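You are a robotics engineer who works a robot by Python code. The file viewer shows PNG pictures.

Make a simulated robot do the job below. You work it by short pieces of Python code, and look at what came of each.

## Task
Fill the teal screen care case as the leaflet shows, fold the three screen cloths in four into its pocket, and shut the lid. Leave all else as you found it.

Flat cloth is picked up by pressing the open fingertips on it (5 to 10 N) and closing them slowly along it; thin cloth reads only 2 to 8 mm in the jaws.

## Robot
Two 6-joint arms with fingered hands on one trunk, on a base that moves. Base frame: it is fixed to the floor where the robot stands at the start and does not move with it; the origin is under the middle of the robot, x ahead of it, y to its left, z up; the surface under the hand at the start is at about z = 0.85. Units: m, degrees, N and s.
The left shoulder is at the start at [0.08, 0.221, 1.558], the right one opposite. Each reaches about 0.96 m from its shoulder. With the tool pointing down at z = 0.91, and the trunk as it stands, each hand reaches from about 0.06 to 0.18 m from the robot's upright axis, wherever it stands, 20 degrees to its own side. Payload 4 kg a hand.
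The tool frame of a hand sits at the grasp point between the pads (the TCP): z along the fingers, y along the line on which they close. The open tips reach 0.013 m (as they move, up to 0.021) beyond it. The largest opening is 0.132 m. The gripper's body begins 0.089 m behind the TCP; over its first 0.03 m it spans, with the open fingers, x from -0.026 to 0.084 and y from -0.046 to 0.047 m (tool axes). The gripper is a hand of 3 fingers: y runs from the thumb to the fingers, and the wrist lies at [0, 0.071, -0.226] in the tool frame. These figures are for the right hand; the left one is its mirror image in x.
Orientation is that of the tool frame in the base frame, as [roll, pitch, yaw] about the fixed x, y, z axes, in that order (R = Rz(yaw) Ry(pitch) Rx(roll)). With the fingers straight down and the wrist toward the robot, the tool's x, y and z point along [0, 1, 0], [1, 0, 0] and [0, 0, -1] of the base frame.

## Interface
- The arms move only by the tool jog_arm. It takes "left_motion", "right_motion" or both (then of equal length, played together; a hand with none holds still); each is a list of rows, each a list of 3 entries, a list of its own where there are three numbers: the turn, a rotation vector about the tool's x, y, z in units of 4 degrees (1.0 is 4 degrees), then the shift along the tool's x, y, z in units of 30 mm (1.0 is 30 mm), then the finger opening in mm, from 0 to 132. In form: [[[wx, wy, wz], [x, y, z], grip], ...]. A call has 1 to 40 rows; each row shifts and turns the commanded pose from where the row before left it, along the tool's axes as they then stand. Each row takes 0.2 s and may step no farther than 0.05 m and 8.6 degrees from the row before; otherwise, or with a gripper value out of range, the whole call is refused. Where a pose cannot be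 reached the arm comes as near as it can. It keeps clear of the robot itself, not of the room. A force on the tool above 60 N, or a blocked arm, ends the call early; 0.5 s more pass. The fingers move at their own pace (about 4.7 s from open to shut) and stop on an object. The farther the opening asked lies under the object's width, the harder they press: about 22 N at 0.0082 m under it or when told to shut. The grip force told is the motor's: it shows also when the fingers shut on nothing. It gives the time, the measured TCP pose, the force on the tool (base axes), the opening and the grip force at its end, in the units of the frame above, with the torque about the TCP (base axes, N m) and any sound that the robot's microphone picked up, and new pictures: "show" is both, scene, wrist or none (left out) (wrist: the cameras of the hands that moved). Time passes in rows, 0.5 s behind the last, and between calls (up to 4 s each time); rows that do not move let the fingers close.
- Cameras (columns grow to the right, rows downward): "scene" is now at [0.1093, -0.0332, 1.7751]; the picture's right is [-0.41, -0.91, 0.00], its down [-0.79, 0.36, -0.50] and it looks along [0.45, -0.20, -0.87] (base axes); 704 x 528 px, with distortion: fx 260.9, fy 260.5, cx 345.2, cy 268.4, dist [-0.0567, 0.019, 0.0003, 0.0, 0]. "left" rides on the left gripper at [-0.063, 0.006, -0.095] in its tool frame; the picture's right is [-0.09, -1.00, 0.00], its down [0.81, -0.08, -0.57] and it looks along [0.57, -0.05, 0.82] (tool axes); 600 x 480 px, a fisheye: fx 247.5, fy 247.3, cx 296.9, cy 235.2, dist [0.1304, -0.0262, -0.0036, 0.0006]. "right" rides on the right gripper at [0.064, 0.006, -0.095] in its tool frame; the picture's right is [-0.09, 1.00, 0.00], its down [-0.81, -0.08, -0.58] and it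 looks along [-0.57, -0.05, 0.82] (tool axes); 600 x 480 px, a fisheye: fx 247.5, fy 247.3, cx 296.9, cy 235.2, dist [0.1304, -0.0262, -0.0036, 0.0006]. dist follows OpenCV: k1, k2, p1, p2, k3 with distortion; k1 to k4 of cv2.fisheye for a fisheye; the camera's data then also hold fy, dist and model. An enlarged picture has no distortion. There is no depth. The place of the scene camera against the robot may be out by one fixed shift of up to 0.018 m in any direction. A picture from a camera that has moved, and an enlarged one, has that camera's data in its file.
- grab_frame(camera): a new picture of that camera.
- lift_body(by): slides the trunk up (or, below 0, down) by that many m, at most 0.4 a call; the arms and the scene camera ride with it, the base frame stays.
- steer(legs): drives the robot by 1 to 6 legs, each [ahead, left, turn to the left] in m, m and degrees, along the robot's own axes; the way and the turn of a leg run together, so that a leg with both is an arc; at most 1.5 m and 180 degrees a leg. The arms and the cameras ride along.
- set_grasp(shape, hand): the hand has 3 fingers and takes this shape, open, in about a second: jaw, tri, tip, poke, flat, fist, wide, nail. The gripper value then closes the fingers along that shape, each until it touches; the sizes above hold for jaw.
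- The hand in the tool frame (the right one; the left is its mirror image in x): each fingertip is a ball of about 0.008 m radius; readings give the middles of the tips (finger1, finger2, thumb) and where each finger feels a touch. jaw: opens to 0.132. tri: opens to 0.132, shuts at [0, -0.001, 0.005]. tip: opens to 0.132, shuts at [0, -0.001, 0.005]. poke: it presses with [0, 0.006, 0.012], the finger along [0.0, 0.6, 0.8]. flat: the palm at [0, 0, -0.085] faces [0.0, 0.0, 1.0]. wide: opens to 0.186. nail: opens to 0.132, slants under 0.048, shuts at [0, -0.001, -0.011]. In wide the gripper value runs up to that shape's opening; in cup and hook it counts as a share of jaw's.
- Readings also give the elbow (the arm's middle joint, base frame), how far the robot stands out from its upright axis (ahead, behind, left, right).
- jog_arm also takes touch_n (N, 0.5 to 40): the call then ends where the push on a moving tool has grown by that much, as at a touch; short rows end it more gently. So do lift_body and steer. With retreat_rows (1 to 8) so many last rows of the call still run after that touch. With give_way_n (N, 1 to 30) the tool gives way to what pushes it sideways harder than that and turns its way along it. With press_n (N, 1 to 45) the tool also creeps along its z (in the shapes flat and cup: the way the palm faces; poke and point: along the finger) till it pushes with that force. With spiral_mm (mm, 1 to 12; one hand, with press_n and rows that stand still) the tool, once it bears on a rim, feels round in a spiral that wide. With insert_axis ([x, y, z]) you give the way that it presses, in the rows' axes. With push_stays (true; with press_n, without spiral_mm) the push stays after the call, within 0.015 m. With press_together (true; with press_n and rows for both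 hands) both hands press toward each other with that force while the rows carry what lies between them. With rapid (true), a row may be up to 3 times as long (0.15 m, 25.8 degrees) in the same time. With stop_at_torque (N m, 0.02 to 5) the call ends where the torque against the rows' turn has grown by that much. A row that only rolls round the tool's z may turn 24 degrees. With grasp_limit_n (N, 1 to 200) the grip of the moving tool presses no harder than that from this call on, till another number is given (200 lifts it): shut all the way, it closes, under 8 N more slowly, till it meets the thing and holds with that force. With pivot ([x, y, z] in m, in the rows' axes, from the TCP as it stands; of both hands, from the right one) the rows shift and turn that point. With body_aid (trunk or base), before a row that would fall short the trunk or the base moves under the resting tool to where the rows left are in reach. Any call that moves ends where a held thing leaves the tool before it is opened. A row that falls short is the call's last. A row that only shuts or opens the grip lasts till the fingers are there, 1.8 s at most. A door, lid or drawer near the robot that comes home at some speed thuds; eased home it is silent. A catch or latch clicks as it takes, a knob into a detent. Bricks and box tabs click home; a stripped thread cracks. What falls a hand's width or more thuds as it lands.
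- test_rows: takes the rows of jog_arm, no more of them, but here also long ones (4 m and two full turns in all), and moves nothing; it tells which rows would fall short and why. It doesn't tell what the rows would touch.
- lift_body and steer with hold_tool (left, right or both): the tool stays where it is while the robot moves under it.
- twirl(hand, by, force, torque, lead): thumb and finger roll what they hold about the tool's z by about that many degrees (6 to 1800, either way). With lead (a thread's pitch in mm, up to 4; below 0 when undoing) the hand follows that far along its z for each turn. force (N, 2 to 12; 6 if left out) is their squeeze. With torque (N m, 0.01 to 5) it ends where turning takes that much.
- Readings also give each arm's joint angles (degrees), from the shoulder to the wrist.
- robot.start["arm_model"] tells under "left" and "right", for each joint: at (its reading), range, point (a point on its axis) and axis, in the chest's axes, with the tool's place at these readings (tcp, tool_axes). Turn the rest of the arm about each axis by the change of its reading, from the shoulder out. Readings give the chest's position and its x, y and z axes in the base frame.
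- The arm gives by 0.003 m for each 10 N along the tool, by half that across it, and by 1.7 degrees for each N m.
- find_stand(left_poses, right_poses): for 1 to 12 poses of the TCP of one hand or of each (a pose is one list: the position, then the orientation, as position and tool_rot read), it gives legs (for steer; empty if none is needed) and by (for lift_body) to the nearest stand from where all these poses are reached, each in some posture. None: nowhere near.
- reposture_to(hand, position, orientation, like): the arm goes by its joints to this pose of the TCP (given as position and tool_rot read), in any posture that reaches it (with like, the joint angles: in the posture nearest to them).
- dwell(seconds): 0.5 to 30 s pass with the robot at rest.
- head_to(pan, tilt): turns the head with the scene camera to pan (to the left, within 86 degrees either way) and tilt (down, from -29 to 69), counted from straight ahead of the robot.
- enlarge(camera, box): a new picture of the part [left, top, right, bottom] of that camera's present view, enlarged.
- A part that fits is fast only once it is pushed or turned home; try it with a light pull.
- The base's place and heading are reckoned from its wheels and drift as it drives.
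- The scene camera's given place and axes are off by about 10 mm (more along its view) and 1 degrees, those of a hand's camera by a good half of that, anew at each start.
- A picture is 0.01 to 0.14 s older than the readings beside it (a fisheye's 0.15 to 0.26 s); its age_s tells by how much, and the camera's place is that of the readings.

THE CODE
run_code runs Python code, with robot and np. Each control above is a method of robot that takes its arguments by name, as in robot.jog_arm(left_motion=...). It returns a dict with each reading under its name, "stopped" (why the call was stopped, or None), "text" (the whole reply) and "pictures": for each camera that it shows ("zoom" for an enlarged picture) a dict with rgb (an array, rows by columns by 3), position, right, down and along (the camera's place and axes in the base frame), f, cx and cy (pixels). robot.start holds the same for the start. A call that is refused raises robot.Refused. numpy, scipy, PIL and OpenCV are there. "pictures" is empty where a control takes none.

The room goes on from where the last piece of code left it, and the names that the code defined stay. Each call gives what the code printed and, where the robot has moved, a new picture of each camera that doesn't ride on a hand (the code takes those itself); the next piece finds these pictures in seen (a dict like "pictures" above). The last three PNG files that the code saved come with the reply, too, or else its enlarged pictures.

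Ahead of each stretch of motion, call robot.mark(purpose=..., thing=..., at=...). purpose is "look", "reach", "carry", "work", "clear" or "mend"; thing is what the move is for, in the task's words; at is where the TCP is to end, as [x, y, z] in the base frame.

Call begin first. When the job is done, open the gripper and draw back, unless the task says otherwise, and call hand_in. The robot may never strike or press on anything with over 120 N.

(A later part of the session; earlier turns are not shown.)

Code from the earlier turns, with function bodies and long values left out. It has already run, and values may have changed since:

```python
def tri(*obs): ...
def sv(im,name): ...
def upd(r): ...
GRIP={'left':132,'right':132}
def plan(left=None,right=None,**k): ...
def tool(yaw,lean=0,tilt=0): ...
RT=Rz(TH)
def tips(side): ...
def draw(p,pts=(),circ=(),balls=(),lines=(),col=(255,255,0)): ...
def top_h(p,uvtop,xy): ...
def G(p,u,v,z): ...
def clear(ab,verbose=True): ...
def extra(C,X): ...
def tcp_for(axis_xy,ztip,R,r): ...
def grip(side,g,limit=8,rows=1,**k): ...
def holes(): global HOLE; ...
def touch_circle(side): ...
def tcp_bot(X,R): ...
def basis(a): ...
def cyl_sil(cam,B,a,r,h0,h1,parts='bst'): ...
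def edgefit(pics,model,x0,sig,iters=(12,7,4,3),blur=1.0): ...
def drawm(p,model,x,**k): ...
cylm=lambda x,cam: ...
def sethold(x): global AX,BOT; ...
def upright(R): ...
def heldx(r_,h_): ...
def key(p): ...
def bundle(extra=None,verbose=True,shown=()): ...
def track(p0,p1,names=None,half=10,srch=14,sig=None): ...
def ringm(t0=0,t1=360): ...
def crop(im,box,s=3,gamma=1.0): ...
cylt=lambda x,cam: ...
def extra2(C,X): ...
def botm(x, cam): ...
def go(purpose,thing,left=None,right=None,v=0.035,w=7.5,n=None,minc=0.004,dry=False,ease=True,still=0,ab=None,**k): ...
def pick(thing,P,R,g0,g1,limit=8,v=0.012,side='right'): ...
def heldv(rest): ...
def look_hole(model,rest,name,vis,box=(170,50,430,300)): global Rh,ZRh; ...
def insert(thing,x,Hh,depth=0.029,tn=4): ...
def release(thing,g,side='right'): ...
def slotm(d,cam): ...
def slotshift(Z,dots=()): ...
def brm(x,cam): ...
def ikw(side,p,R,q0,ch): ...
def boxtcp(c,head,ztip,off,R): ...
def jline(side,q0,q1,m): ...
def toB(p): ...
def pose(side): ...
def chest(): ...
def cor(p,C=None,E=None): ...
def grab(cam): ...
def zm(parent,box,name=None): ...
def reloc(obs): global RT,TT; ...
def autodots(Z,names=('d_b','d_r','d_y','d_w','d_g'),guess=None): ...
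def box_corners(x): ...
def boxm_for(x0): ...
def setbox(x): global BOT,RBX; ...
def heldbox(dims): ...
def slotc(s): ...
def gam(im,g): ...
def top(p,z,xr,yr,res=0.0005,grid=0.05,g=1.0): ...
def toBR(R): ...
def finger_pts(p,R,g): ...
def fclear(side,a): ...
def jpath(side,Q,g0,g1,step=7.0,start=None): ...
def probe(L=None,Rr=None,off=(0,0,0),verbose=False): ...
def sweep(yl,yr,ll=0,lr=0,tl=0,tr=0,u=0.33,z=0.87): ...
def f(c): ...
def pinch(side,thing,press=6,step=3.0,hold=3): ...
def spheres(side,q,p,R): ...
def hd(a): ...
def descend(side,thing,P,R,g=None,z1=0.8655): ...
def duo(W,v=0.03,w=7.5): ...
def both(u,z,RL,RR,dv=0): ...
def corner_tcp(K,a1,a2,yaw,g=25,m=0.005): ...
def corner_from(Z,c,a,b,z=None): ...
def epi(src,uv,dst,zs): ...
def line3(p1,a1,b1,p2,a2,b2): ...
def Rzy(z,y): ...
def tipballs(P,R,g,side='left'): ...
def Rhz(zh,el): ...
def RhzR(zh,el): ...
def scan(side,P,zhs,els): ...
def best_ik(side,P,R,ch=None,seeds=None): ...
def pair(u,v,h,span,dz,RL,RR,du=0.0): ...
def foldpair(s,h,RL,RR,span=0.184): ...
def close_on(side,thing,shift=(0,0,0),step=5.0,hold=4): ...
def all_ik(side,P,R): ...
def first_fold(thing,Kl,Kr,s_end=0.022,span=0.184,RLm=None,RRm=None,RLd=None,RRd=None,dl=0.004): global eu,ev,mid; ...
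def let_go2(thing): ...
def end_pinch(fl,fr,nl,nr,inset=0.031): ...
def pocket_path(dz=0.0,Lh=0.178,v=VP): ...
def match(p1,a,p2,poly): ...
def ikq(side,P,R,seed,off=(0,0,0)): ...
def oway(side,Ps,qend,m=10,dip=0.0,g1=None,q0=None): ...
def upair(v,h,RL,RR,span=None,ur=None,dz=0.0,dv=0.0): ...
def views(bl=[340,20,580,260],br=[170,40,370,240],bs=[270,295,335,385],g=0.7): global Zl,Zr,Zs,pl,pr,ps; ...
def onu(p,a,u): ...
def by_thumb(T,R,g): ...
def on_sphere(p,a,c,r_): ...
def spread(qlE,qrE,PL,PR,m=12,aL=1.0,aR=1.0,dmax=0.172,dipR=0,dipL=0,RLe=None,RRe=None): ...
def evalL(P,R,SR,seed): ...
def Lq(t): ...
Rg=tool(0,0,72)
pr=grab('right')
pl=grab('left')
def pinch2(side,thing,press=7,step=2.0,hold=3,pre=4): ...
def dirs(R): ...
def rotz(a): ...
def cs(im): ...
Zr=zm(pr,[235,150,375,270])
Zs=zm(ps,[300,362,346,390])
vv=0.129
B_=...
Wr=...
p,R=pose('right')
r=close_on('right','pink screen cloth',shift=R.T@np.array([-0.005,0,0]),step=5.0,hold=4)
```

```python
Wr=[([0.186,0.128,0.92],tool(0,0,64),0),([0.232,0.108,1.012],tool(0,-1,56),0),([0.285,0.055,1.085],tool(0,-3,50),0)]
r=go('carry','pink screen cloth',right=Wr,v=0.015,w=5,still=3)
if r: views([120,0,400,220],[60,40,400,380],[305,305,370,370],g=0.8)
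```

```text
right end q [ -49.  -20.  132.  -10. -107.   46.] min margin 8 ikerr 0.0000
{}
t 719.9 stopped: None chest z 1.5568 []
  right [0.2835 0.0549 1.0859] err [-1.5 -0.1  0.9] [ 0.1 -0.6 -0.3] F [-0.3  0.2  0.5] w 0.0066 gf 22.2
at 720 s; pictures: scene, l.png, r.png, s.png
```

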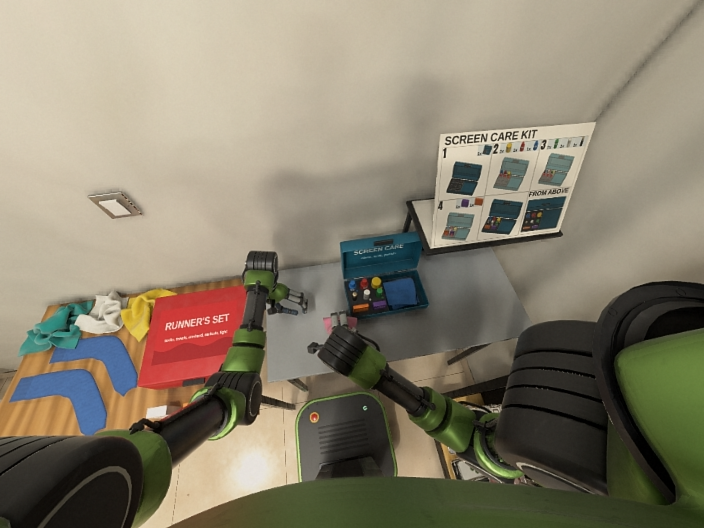

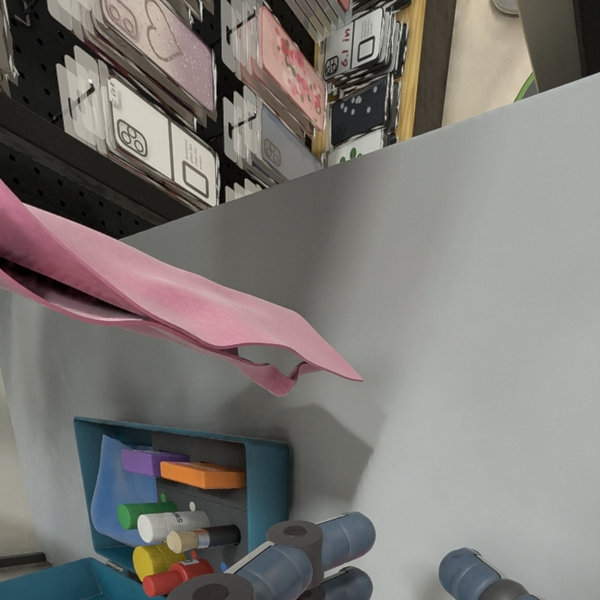

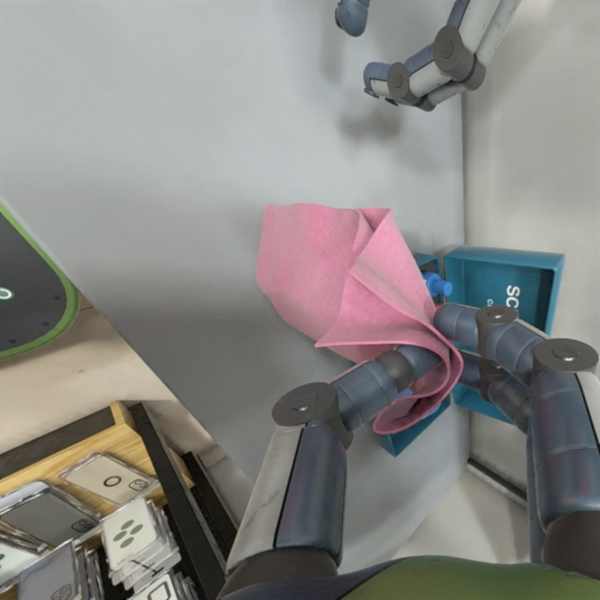

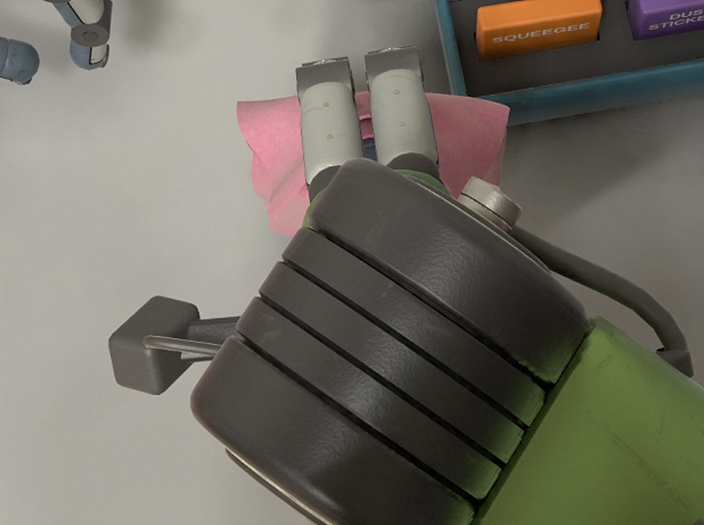

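```python
views([215,85,315,165],[195,140,305,240],[315,310,350,345],g=0.9)
```

```text
at 720 s; pictures: l.png, r.png, s.png
```

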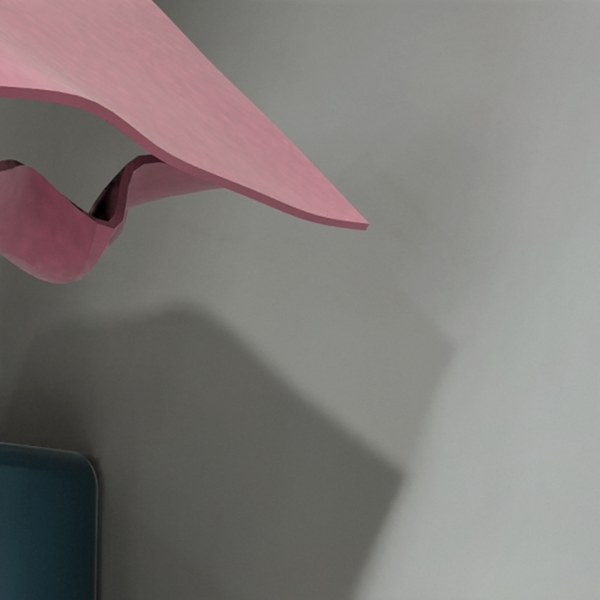

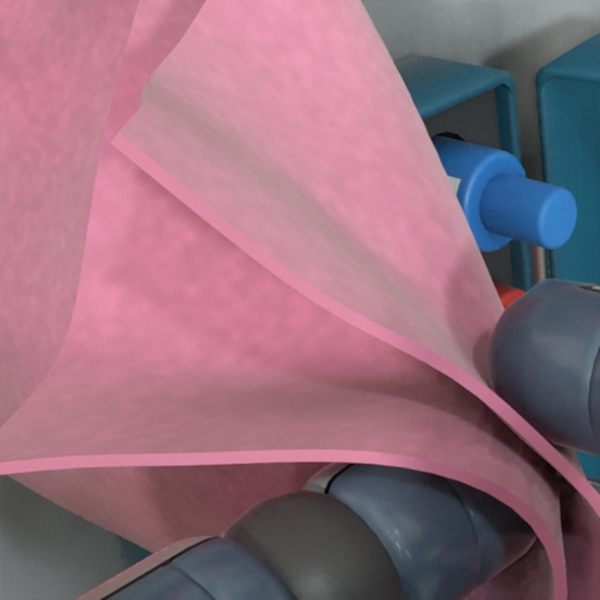

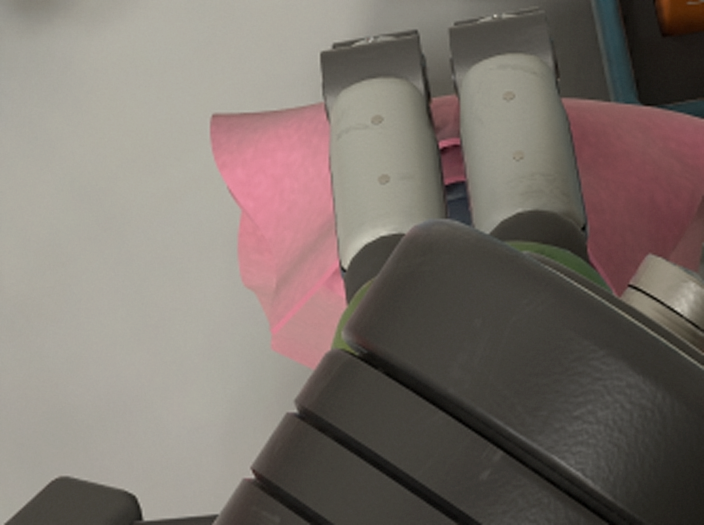

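```python
Zl=zm(pl,[170,70,290,160]); sv(gam(Zl['rgb'],0.8),'l.png')
Zl2=zm(pl,[205,95,255,140]); sv(gam(Zl2['rgb'],0.7),'s.png')
Zr=zm(pr,[180,110,290,190]); sv(gam(Zr['rgb'],1.0),'r.png')
```

```text
at 720 s; pictures: l.png, s.png, r.png
```

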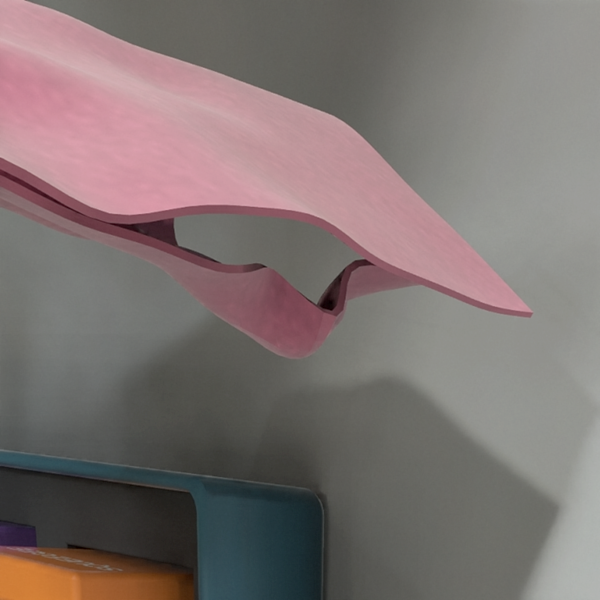

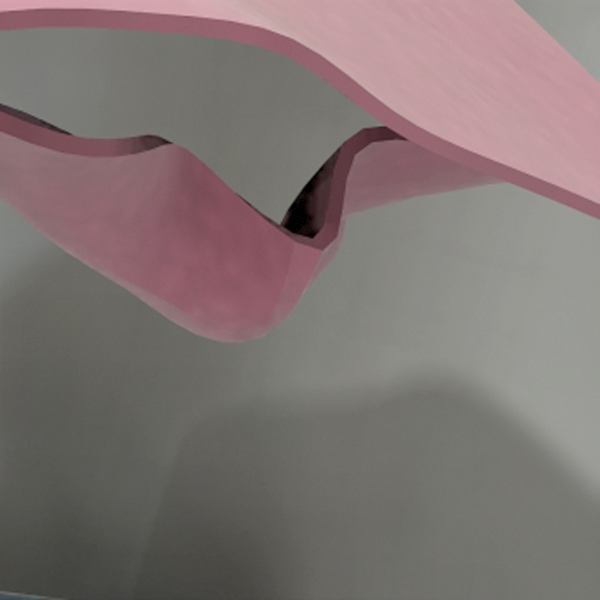

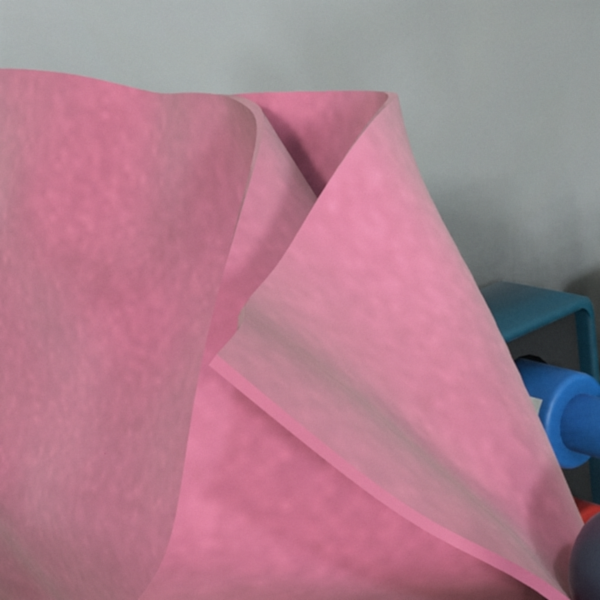

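```python
Wr=[([0.30,-0.04,1.09],tool(-8,-3,49),0),([0.303,-0.13,1.088],tool(-19,-3,48),0),([0.297,-0.197,1.083],tool(-22,-3,47),0)]
ab=plan(right=Wr,v=0.016,w=5); print(probe(None,[(a[0],a[1]) for a in ab['right']]))
if probe(None,[(a[0],a[1]) for a in ab['right']])=='ok':
    r=go('carry','pink screen cloth',ab=ab,still=4)
    if r: views([130,60,290,200],[100,100,380,380],[370,275,450,345],g=0.8)
```

```text
ok
right end q [   8.  -28.  138.   -5. -104.   13.] min margin 8 ikerr 0.0000
{}
t 724.6 stopped: None chest z 1.5568 []
  right [ 0.2986 -0.1969  1.0827] err [ 1.6  0.1 -0.3] [0.  0.3 0.2] F [0.  0.  0.5] w 0.0066 gf 21.8
at 725 s; pictures: scene, l.png, r.png, s.png
```

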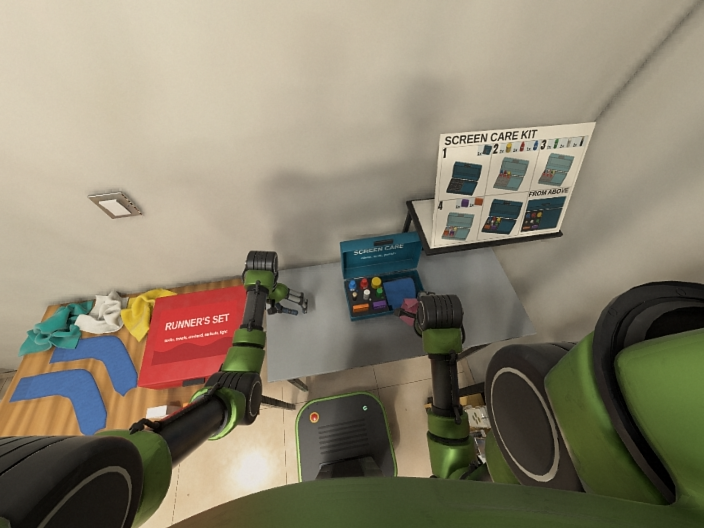

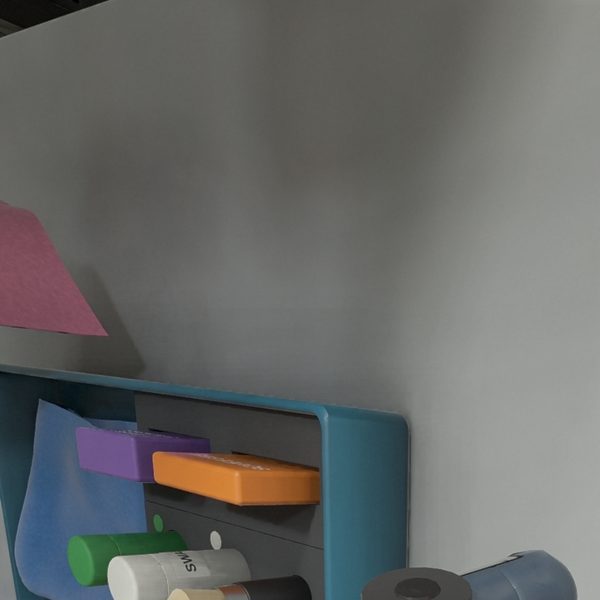

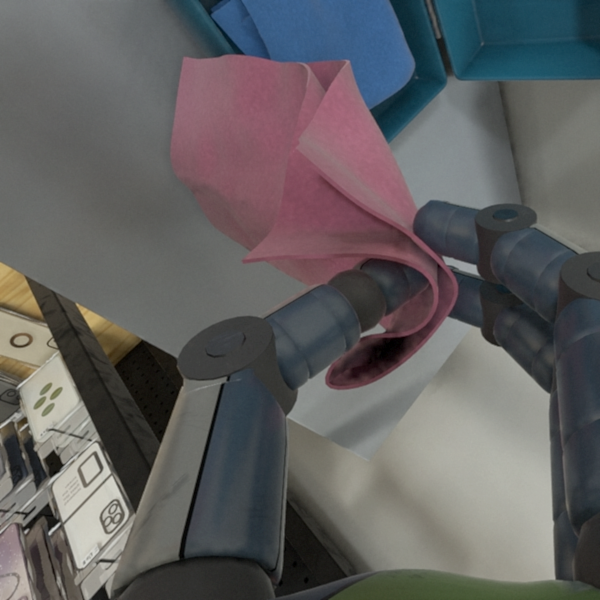

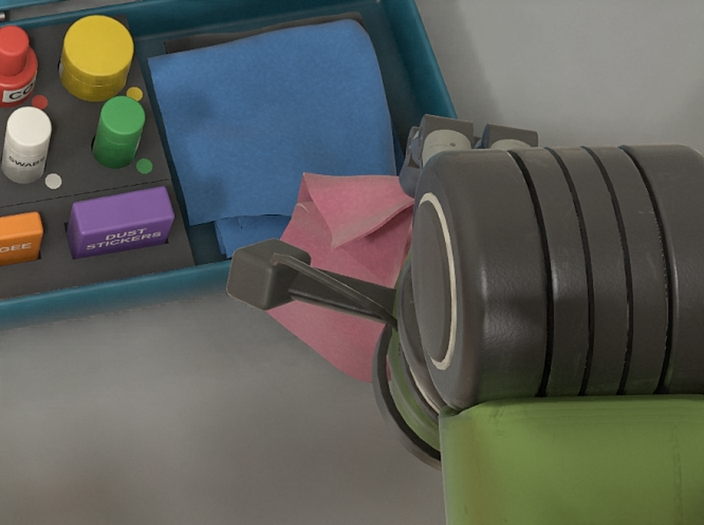

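```python
Zl=zm(pl,[70,80,190,170]); sv(gam(Zl['rgb'],0.7),'l.png')
Zl0=zm(pl,[130,60,290,200])
print('free',tri((cor(Zr),184,57),(cor(Zl0),108,335)))
print('fold',match(Zl0,(32,210),Zr,[(171,160),(178,178),(215,225),(255,255)]))
PR=pose('right')[0]
for a in [(184,57),(171,160),(215,225)]: print(a,on_sphere(Zr,a,PR,0.195)[1])
Zr2=zm(pr,[160,110,290,240]); sv(gam(Zr2['rgb'],0.8),'r.png')
```

```text
free (array([ 0.3388, -0.1692,  0.8765]), [0.0022, 0.0022])
fold (array([ 0.2838, -0.2666,  0.864 ]), [0.0001, 0.0001])
(184, 57) [ 0.3319 -0.1649  0.8932]
(171, 160) [ 0.2901 -0.2009  0.8879]
(215, 225) [ 0.2803 -0.2431  0.8942]
at 725 s; pictures: l.png, r.png
```

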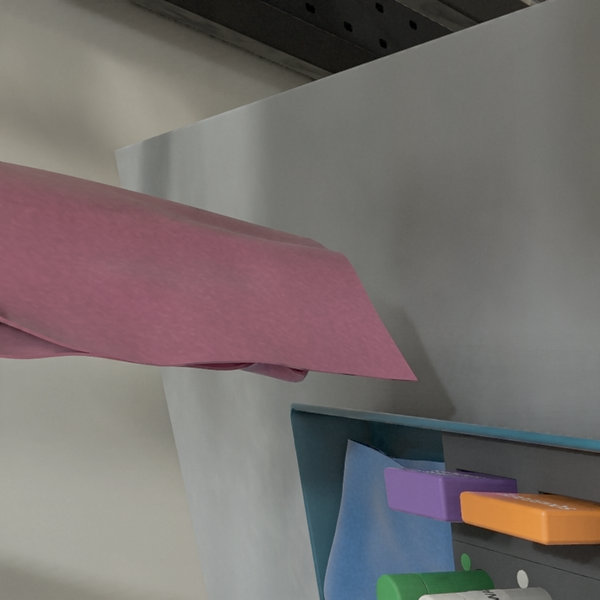

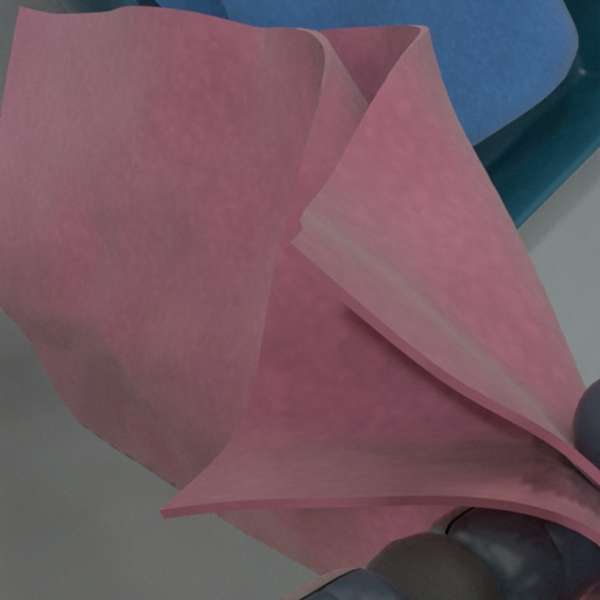

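```python
Wr=[([0.308,-0.198,1.068],tool(-21,-3,47),0),([0.332,-0.2,1.06],tool(-17,-3,48),0),([0.362,-0.202,1.054],tool(-13,-3,50),0),([0.39,-0.203,1.043],tool(-11,-3,52),0),([0.415,-0.204,1.026],tool(-10,-3,54),0),([0.436,-0.204,1.007],tool(-10,-3,55),0)]
ab=plan(right=Wr,v=0.009,w=4); ok_=probe(None,[(a[0],a[1]) for a in ab['right']]); print(ok_)
if ok_=='ok':
    r=go('carry','pink screen cloth',ab=ab,still=2)
    if r: views([90,80,230,200],[40,100,360,400],[370,265,450,335],g=0.8)
```

```text
ok
right end q [ 10. -13. 111.  -3. -83.  -0.] min margin 10 ikerr 0.0000
{('right', 'shelf'): (0.025, 'pip', 13)}
t 729.5 stopped: None chest z 1.5567 []
  right [ 0.4359 -0.2044  1.0075] err [-0.1 -0.4  0.5] [ 0.1  0.2 -0.2] F [-0.4 -0.3  0.9] w 0.0066 gf 21.5
at 730 s; pictures: scene, l.png, r.png, s.png
```

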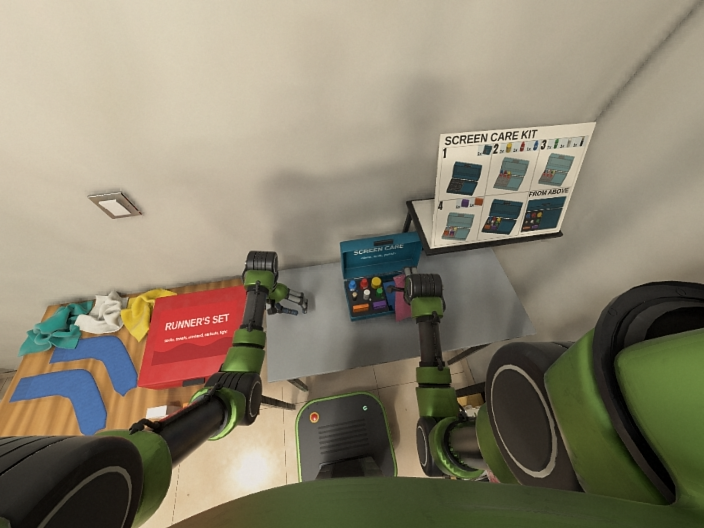

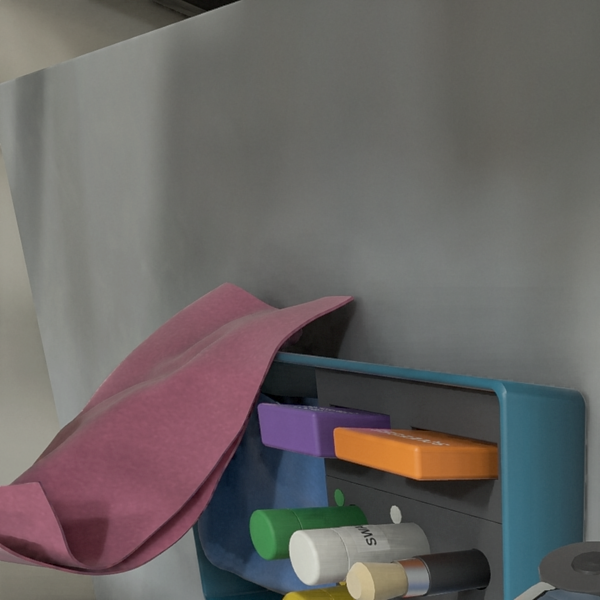

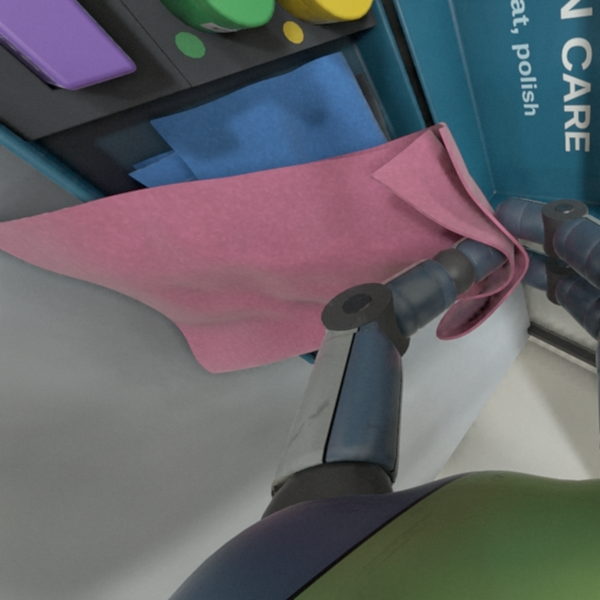

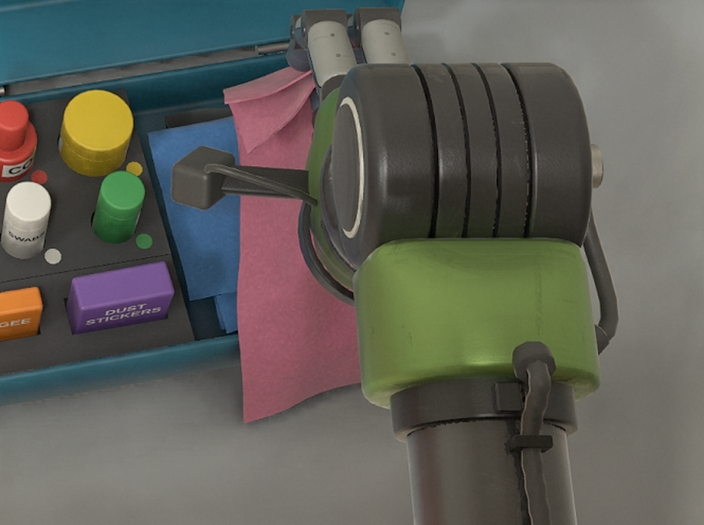

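```python
print('free',tri((cor(Zs),244,422),(cor(Zl),351,297)))
print('fold',tri((cor(Zr),212,372),(cor(Zl),225,284)))
print('free edge at rim',G(Zs,240,335,0.896),G(Zr,100,200,0.896),'fold edge at rim',G(Zr,305,355,0.898))
print('rim corner',G(Zr,312,362,0.892))
```

```text
free (array([ 0.3271, -0.1626,  0.8505]), [0.0022, 0.0022])
fold (array([ 0.3266, -0.2627,  0.8669]), [0.0033, 0.0033])
free edge at rim [ 0.3544 -0.1599  0.896 ] [ 0.358  -0.1602  0.896 ] fold edge at rim [ 0.3584 -0.2733  0.898 ]
rim corner [ 0.3574 -0.2868  0.892 ]
at 730 s; pictures: none, as the robot has not moved
```

```python
Wr=[([0.46,-0.204,1.0],tool(-10,-3,55),0),([0.478,-0.204,0.991],tool(-10,-3,56),0),([0.489,-0.204,0.982],tool(-10,-3,56),0)]
r=go('carry','pink screen cloth',right=Wr,v=0.007,w=4,still=2)
if r: views([90,90,230,220],[20,100,360,420],[370,265,450,335],g=0.8)
```

```text
right end q [  8.  -5.  99.  -3. -78.   1.] min margin 31 ikerr 0.0000
{('right', 'shelf'): (0.027, 'wrist', 10), ('right', 'lid'): (0.041, 'pip', 10)}
t 732.1 stopped: None chest z 1.5567 []
  right [ 0.4889 -0.2045  0.9818] err [-0.1 -0.5 -0.2] [-0.4  0.2  0.2] F [ 0.  -0.1  1.1] w 0.0066 gf 22.4
at 732 s; pictures: scene, l.png, r.png, s.png
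```

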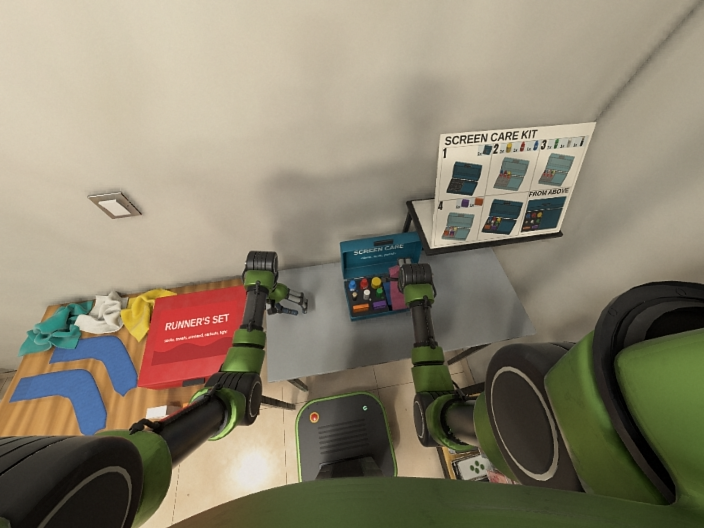

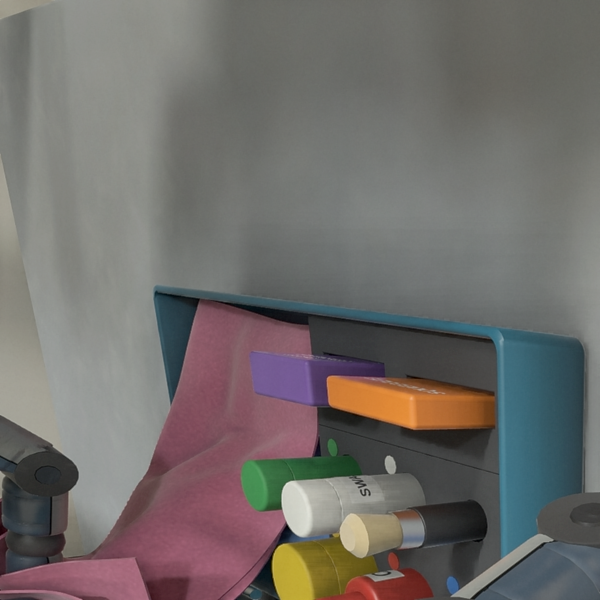

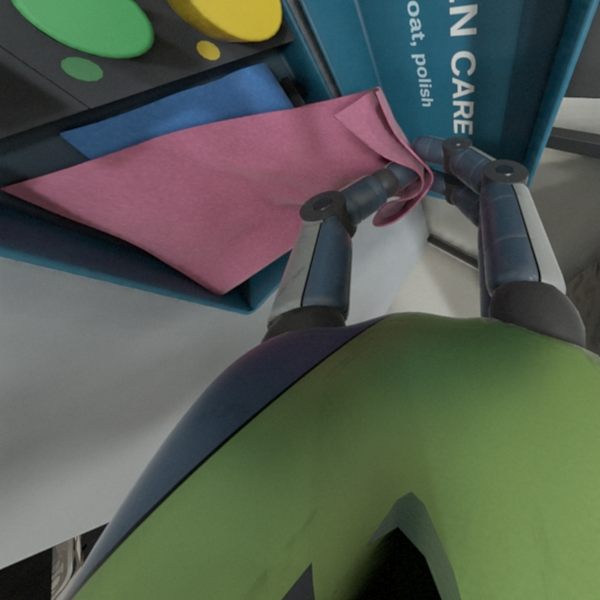

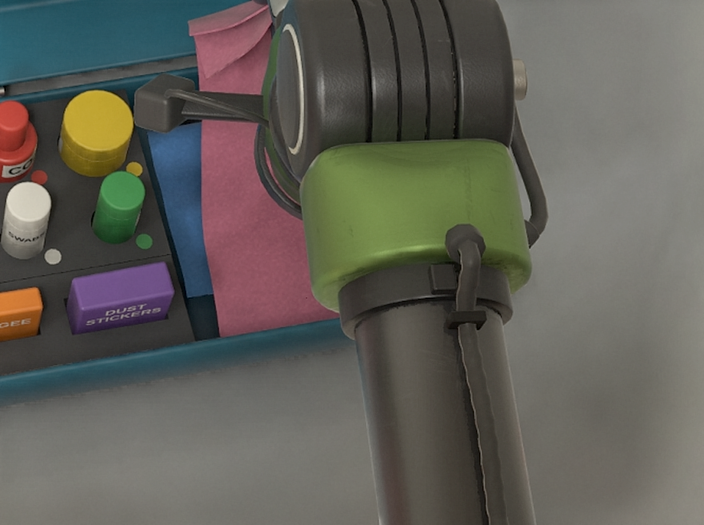

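```python
Zr2=zm(pr,[20,120,220,340]); sv(gam(Zr2['rgb'],0.7),'r.png')
Zl2=zm(pl,[115,135,175,185]); sv(gam(Zl2['rgb'],0.7),'l.png')
print('fold corner',tri((cor(Zr),220,295),(cor(Zl),199,301)))
print('free corner',[G(Zr,0,188,z).round(4) for z in (0.868,0.878,0.888)],[G(Zs,220,337,z).round(4) for z in (0.868,0.878,0.888)])
print('blue corner',G(Zr,61,132,0.872),G(Zs,188,297,0.872))
```

```text
fold corner (array([ 0.3641, -0.2609,  0.8812]), [0.004, 0.004])
free corner [array([ 0.3671, -0.1573,  0.868 ]), array([ 0.3699, -0.1552,  0.878 ]), array([ 0.3728, -0.1531,  0.888 ])] [array([ 0.365 , -0.1571,  0.868 ]), array([ 0.3615, -0.1546,  0.878 ]), array([ 0.358 , -0.1521,  0.888 ])]
blue corner [ 0.3935 -0.1463  0.872 ] [ 0.3872 -0.1454  0.872 ]
at 732 s; pictures: r.png, l.png
```

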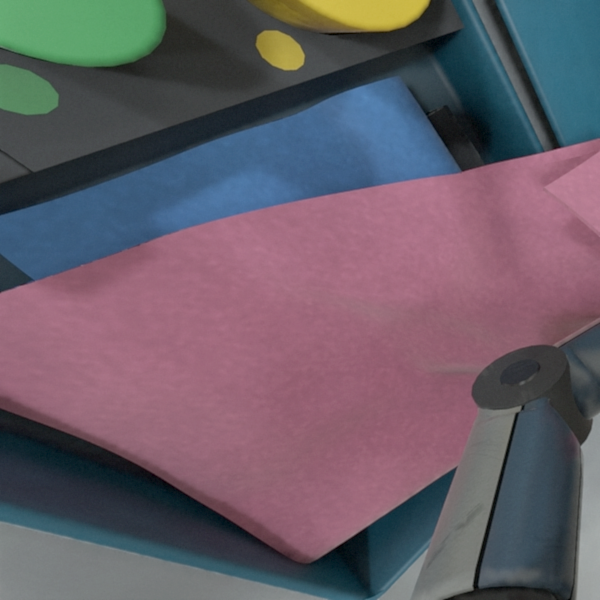

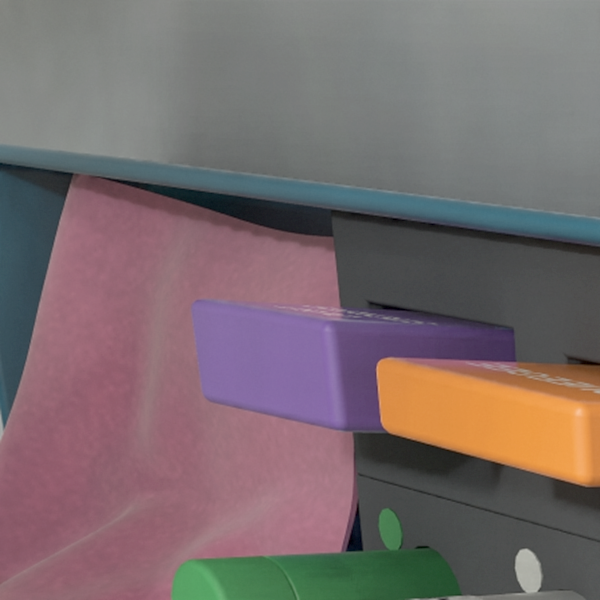

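```python
Wr=[([0.497,-0.205,0.982],tool(-11,-3,56),0),([0.494,-0.207,0.97],tool(-11,-3,55),0),([0.478,-0.209,0.954],tool(-12,-4,52),0),([0.452,-0.21,0.941],tool(-12,-4,45),0),([0.43,-0.211,0.93],tool(-12,-4,40),0)]
r=go('work','pink screen cloth',right=Wr,v=0.007,w=4,still=2,minc=0.003)
if r: views([90,110,230,220],[120,100,420,400],[370,265,450,335],g=0.8)
```

```text
right end q [ 10.  -5.  96.  -4. -91.   2.] min margin 24 ikerr 0.0000
{('right', 'shelf'): (0.02, 'wrist', 4), ('right', 'lid'): (0.033, 'pip', 2), ('right', 'case'): (0.026, 'thumbIP', 16), ('right', 'items'): (0.048, 'thumbIP', 16)}
t 735.9 stopped: None chest z 1.5567 []
  right [ 0.4301 -0.2105  0.9294] err [ 0.1  0.5 -0.6] [ 0.  -0.3  0.1] F [ 0.1 -0.1  0.2] w 0.0066 gf 21.6
at 736 s; pictures: scene, l.png, r.png, s.png
```

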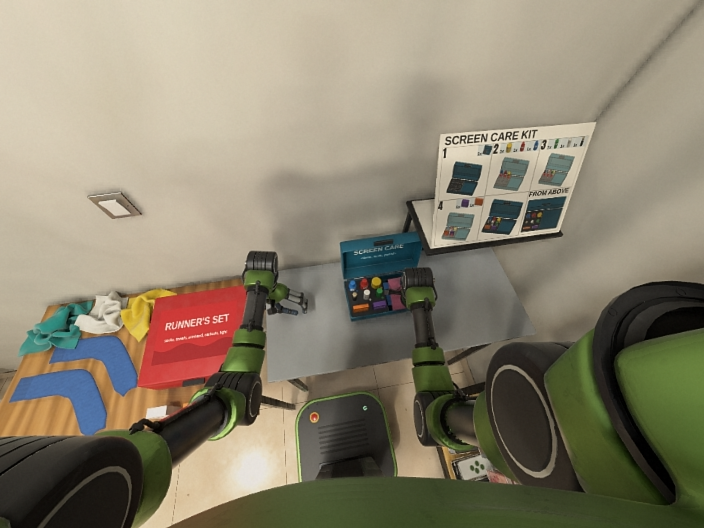

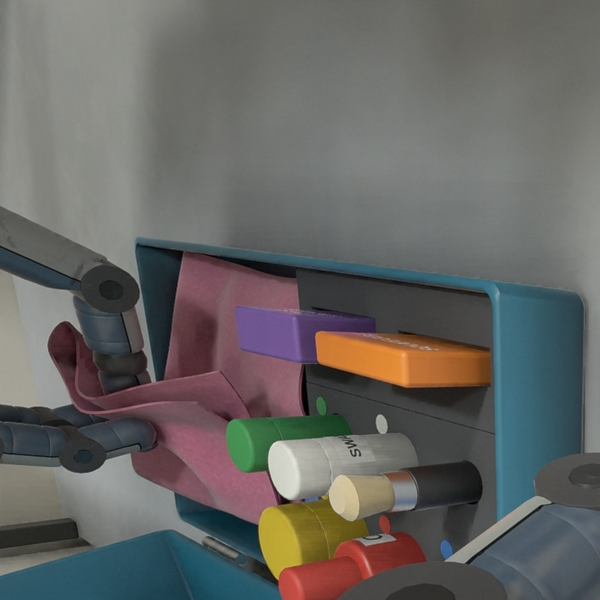

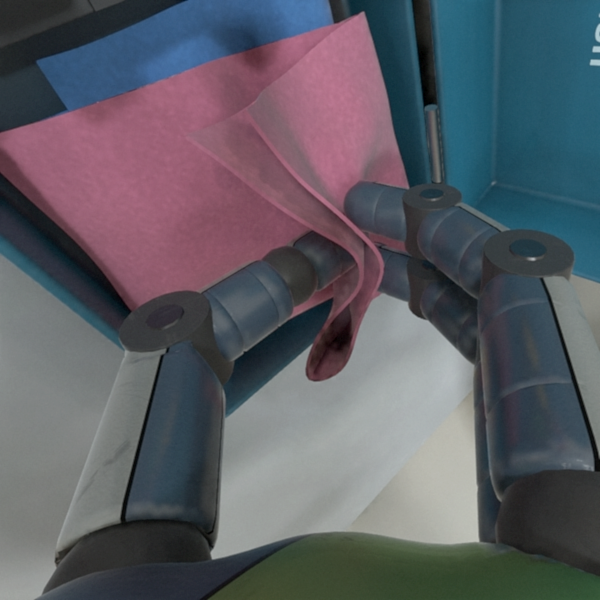

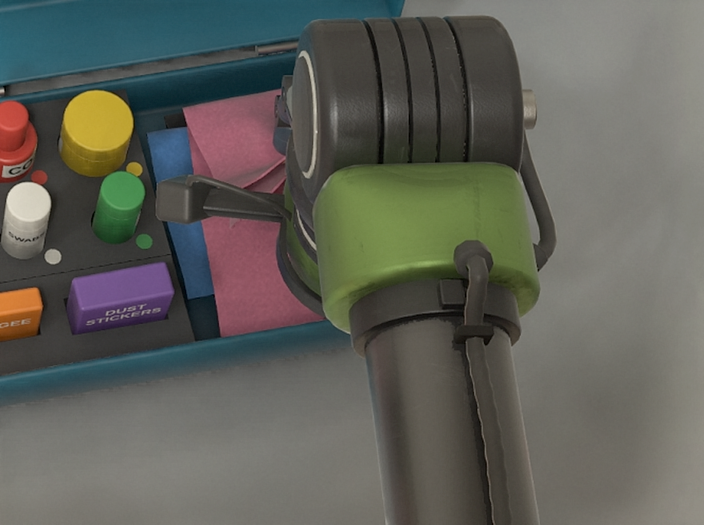

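```python
print('fold tip',tri((cor(Zs),185,107),(cor(Zr),363,13)))
print('lower free corner',[G(Zs,220,335,z).round(4) for z in (0.868,0.876)])
print('upper corner A',tri((cor(Zr),186,137),(cor(Zl),220,371)),'B',tri((cor(Zr),246,108),(cor(Zl),196,402)))
print('fold corner low',[G(Zl,184,253,z).round(4) for z in (0.875,0.885)])
```

```text
fold tip (array([ 0.4887, -0.1666,  0.8834]), [0.0003, 0.0003])
lower free corner [array([ 0.366 , -0.1572,  0.868 ]), array([ 0.3632, -0.1552,  0.876 ])]
upper corner A (array([ 0.4091, -0.1675,  0.9043]), [0.0035, 0.0035]) B (array([ 0.4228, -0.1641,  0.9157]), [0.0029, 0.0029])
fold corner low [array([ 0.3676, -0.2696,  0.875 ]), array([ 0.3666, -0.2424,  0.885 ])]
at 736 s; pictures: none, as the robot has not moved
```

```python
Wr=[([0.411,-0.211,0.921],tool(-11,-4,36),0),([0.395,-0.211,0.913],tool(-10,-4,32),0)]
r=go('work','pink screen cloth',right=Wr,v=0.006,w=4,still=2,minc=0.003)
if r: views([90,110,230,220],[120,80,420,380],[370,265,450,335],g=0.8)
```

```text
right end q [ 11.  -5.  95.  -4. -98.  -1.] min margin 17 ikerr 0.0000
{('right', 'shelf'): (0.023, 'wrist', 8), ('right', 'case'): (0.022, 'thumbIP', 4), ('right', 'items'): (0.048, 'thumbIP', 1)}
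t 738.0 stopped: None chest z 1.5567 []
  right [ 0.3945 -0.2109  0.913 ] err [-0.5  0.1  0. ] [ 0.1  0.1 -0.1] F [ 0.3 -0.5 -0.1] w 0.0066 gf 22.6
at 738 s; pictures: scene, l.png, r.png, s.png
```

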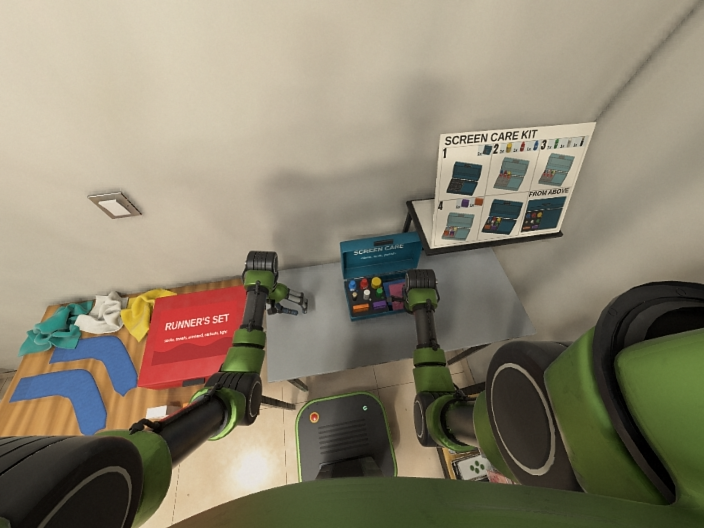

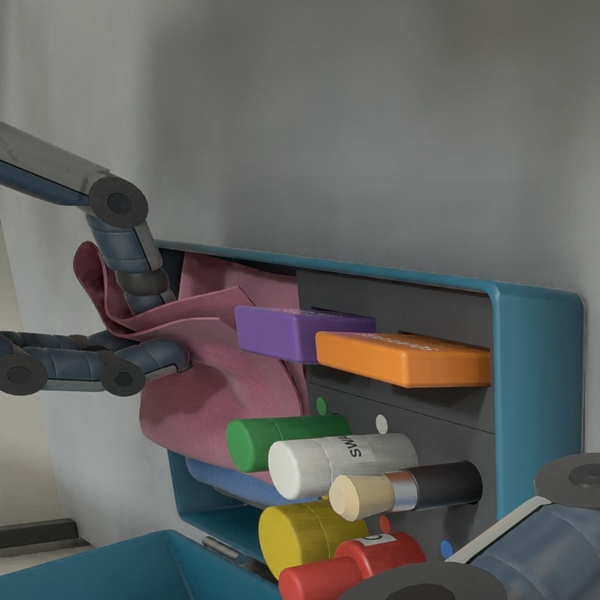

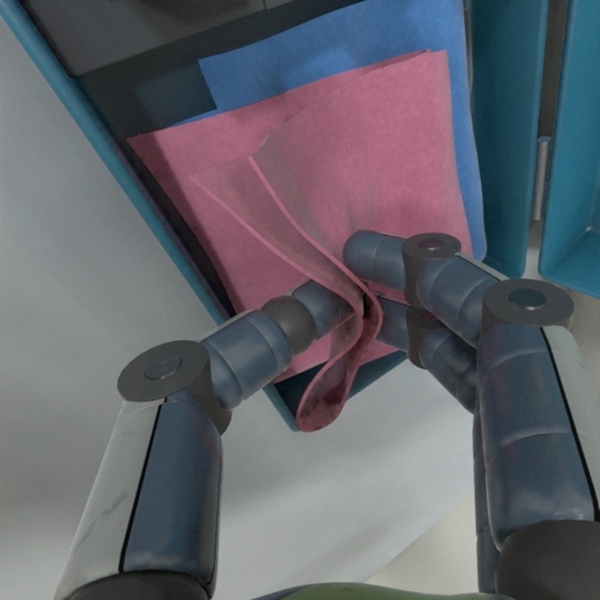

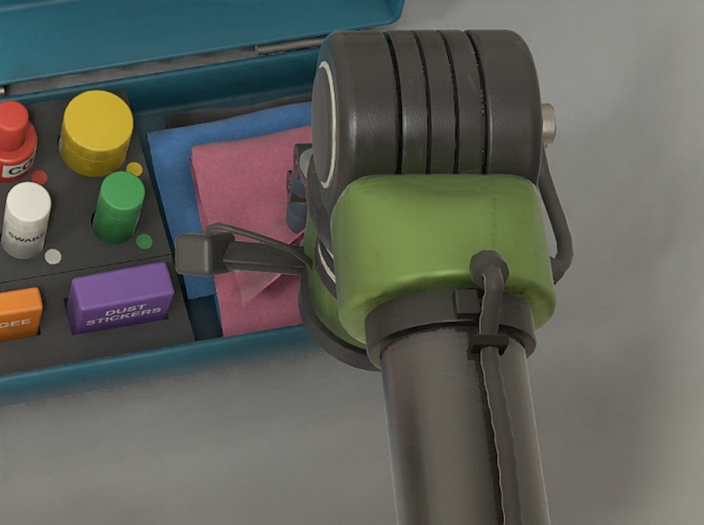

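```python
p,R=pose('right'); vp=p[1]
robot.mark(purpose='clear',thing='pink screen cloth',at=toB(p+[-0.005,0,0.007]))
d=R.T@np.array([-0.005,0,0.007])/4/0.03
r=upd(robot.jog_arm(right_motion=[[[0,0,0],[float(x) for x in d],float(g)] for g in (5,10,15,20)])); GRIP['right']=20
print(r['stopped'],r['right_grip_width'])
r=go('clear','pink screen cloth',right=[([0.375,vp,0.927],tool(-12,-4,36),26),([0.355,vp+0.003,0.943],tool(-12,-3,43),28),([0.345,vp+0.03,0.99],tool(-4,-3,48),28)],v=0.01,minc=0.002,still=2)
views([90,110,230,220],[150,60,450,360],[370,265,440,325])
```

```text
None 0.0205
right end q [ 11. -24. 119.  -2. -87.  -7.] min margin 17 ikerr 0.0000
{('right', 'shelf'): (0.035, 'wrist', 1), ('right', 'case'): (0.036, 'thumbIP', 1)}
t 742.2 stopped: None chest z 1.5567 []
  right [ 0.3444 -0.1809  0.9898] err [-0.6 -0.1 -0.2] [ 0.3 -0.   0.2] F [ 0.1 -0.5  0.2] w 0.0281 gf 0.0
at 742 s; pictures: scene, l.png, r.png, s.png
```

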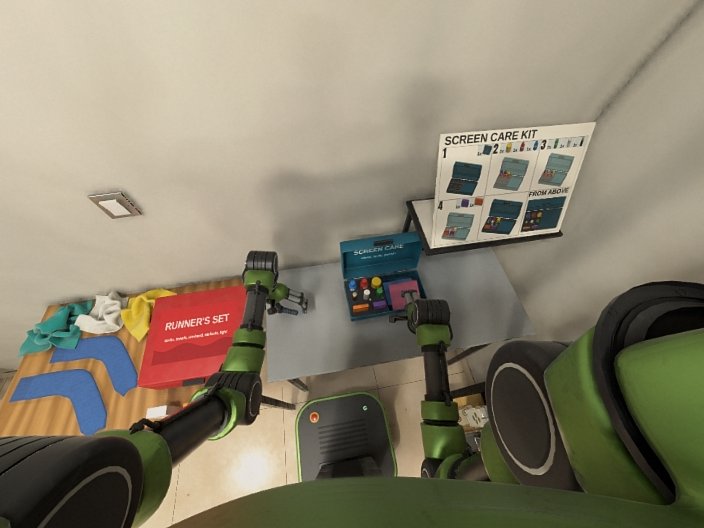

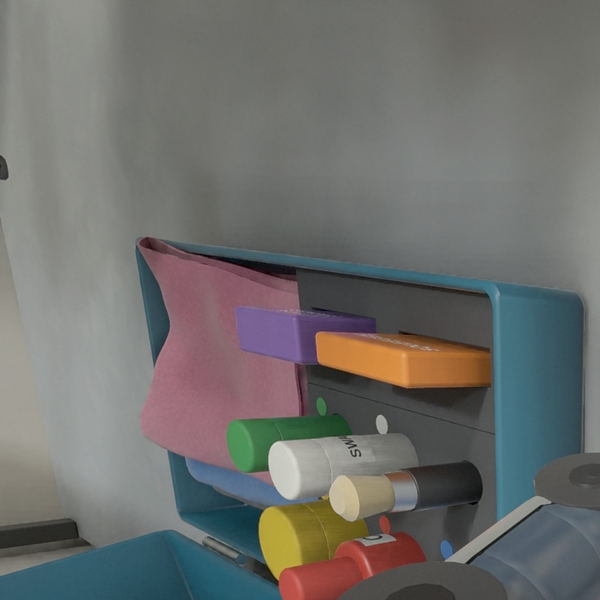

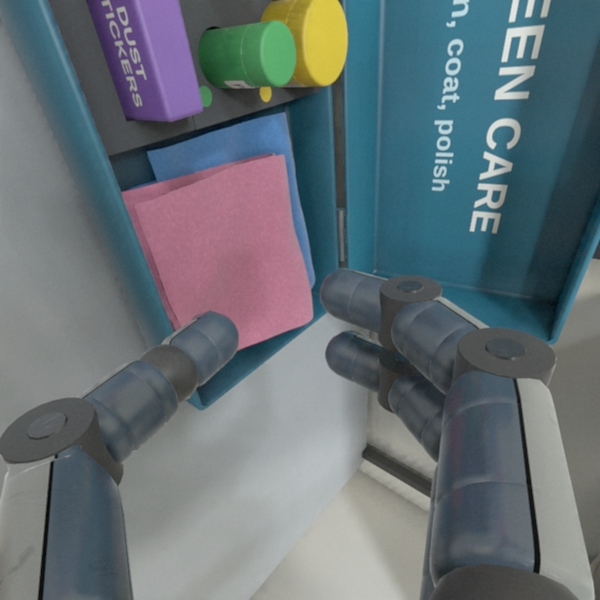

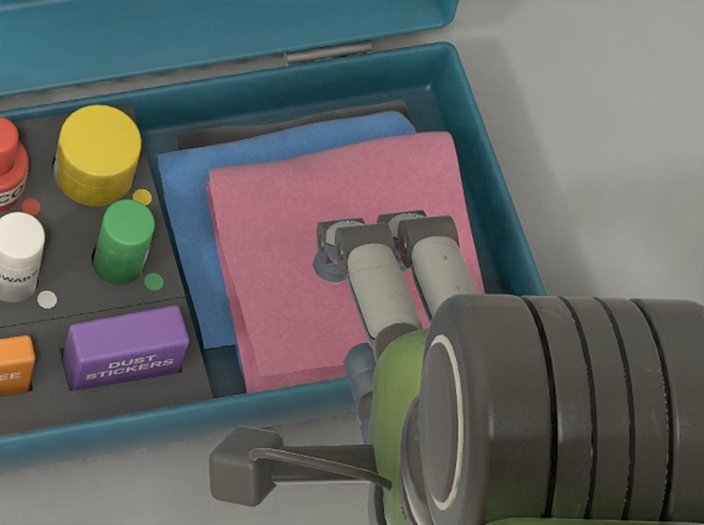

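```python
Zl=zm(pl,[108,135,148,175]); sv(gam(Zl['rgb'],0.7),'l.png')
Zr=zm(pr,[205,190,285,280]); sv(gam(Zr['rgb'],0.7),'r.png')
Zl2=zm(pl,[95,130,185,220]); sv(gam(Zl2['rgb'],0.7),'s.png')
```

```text
at 742 s; pictures: l.png, r.png, s.png
```

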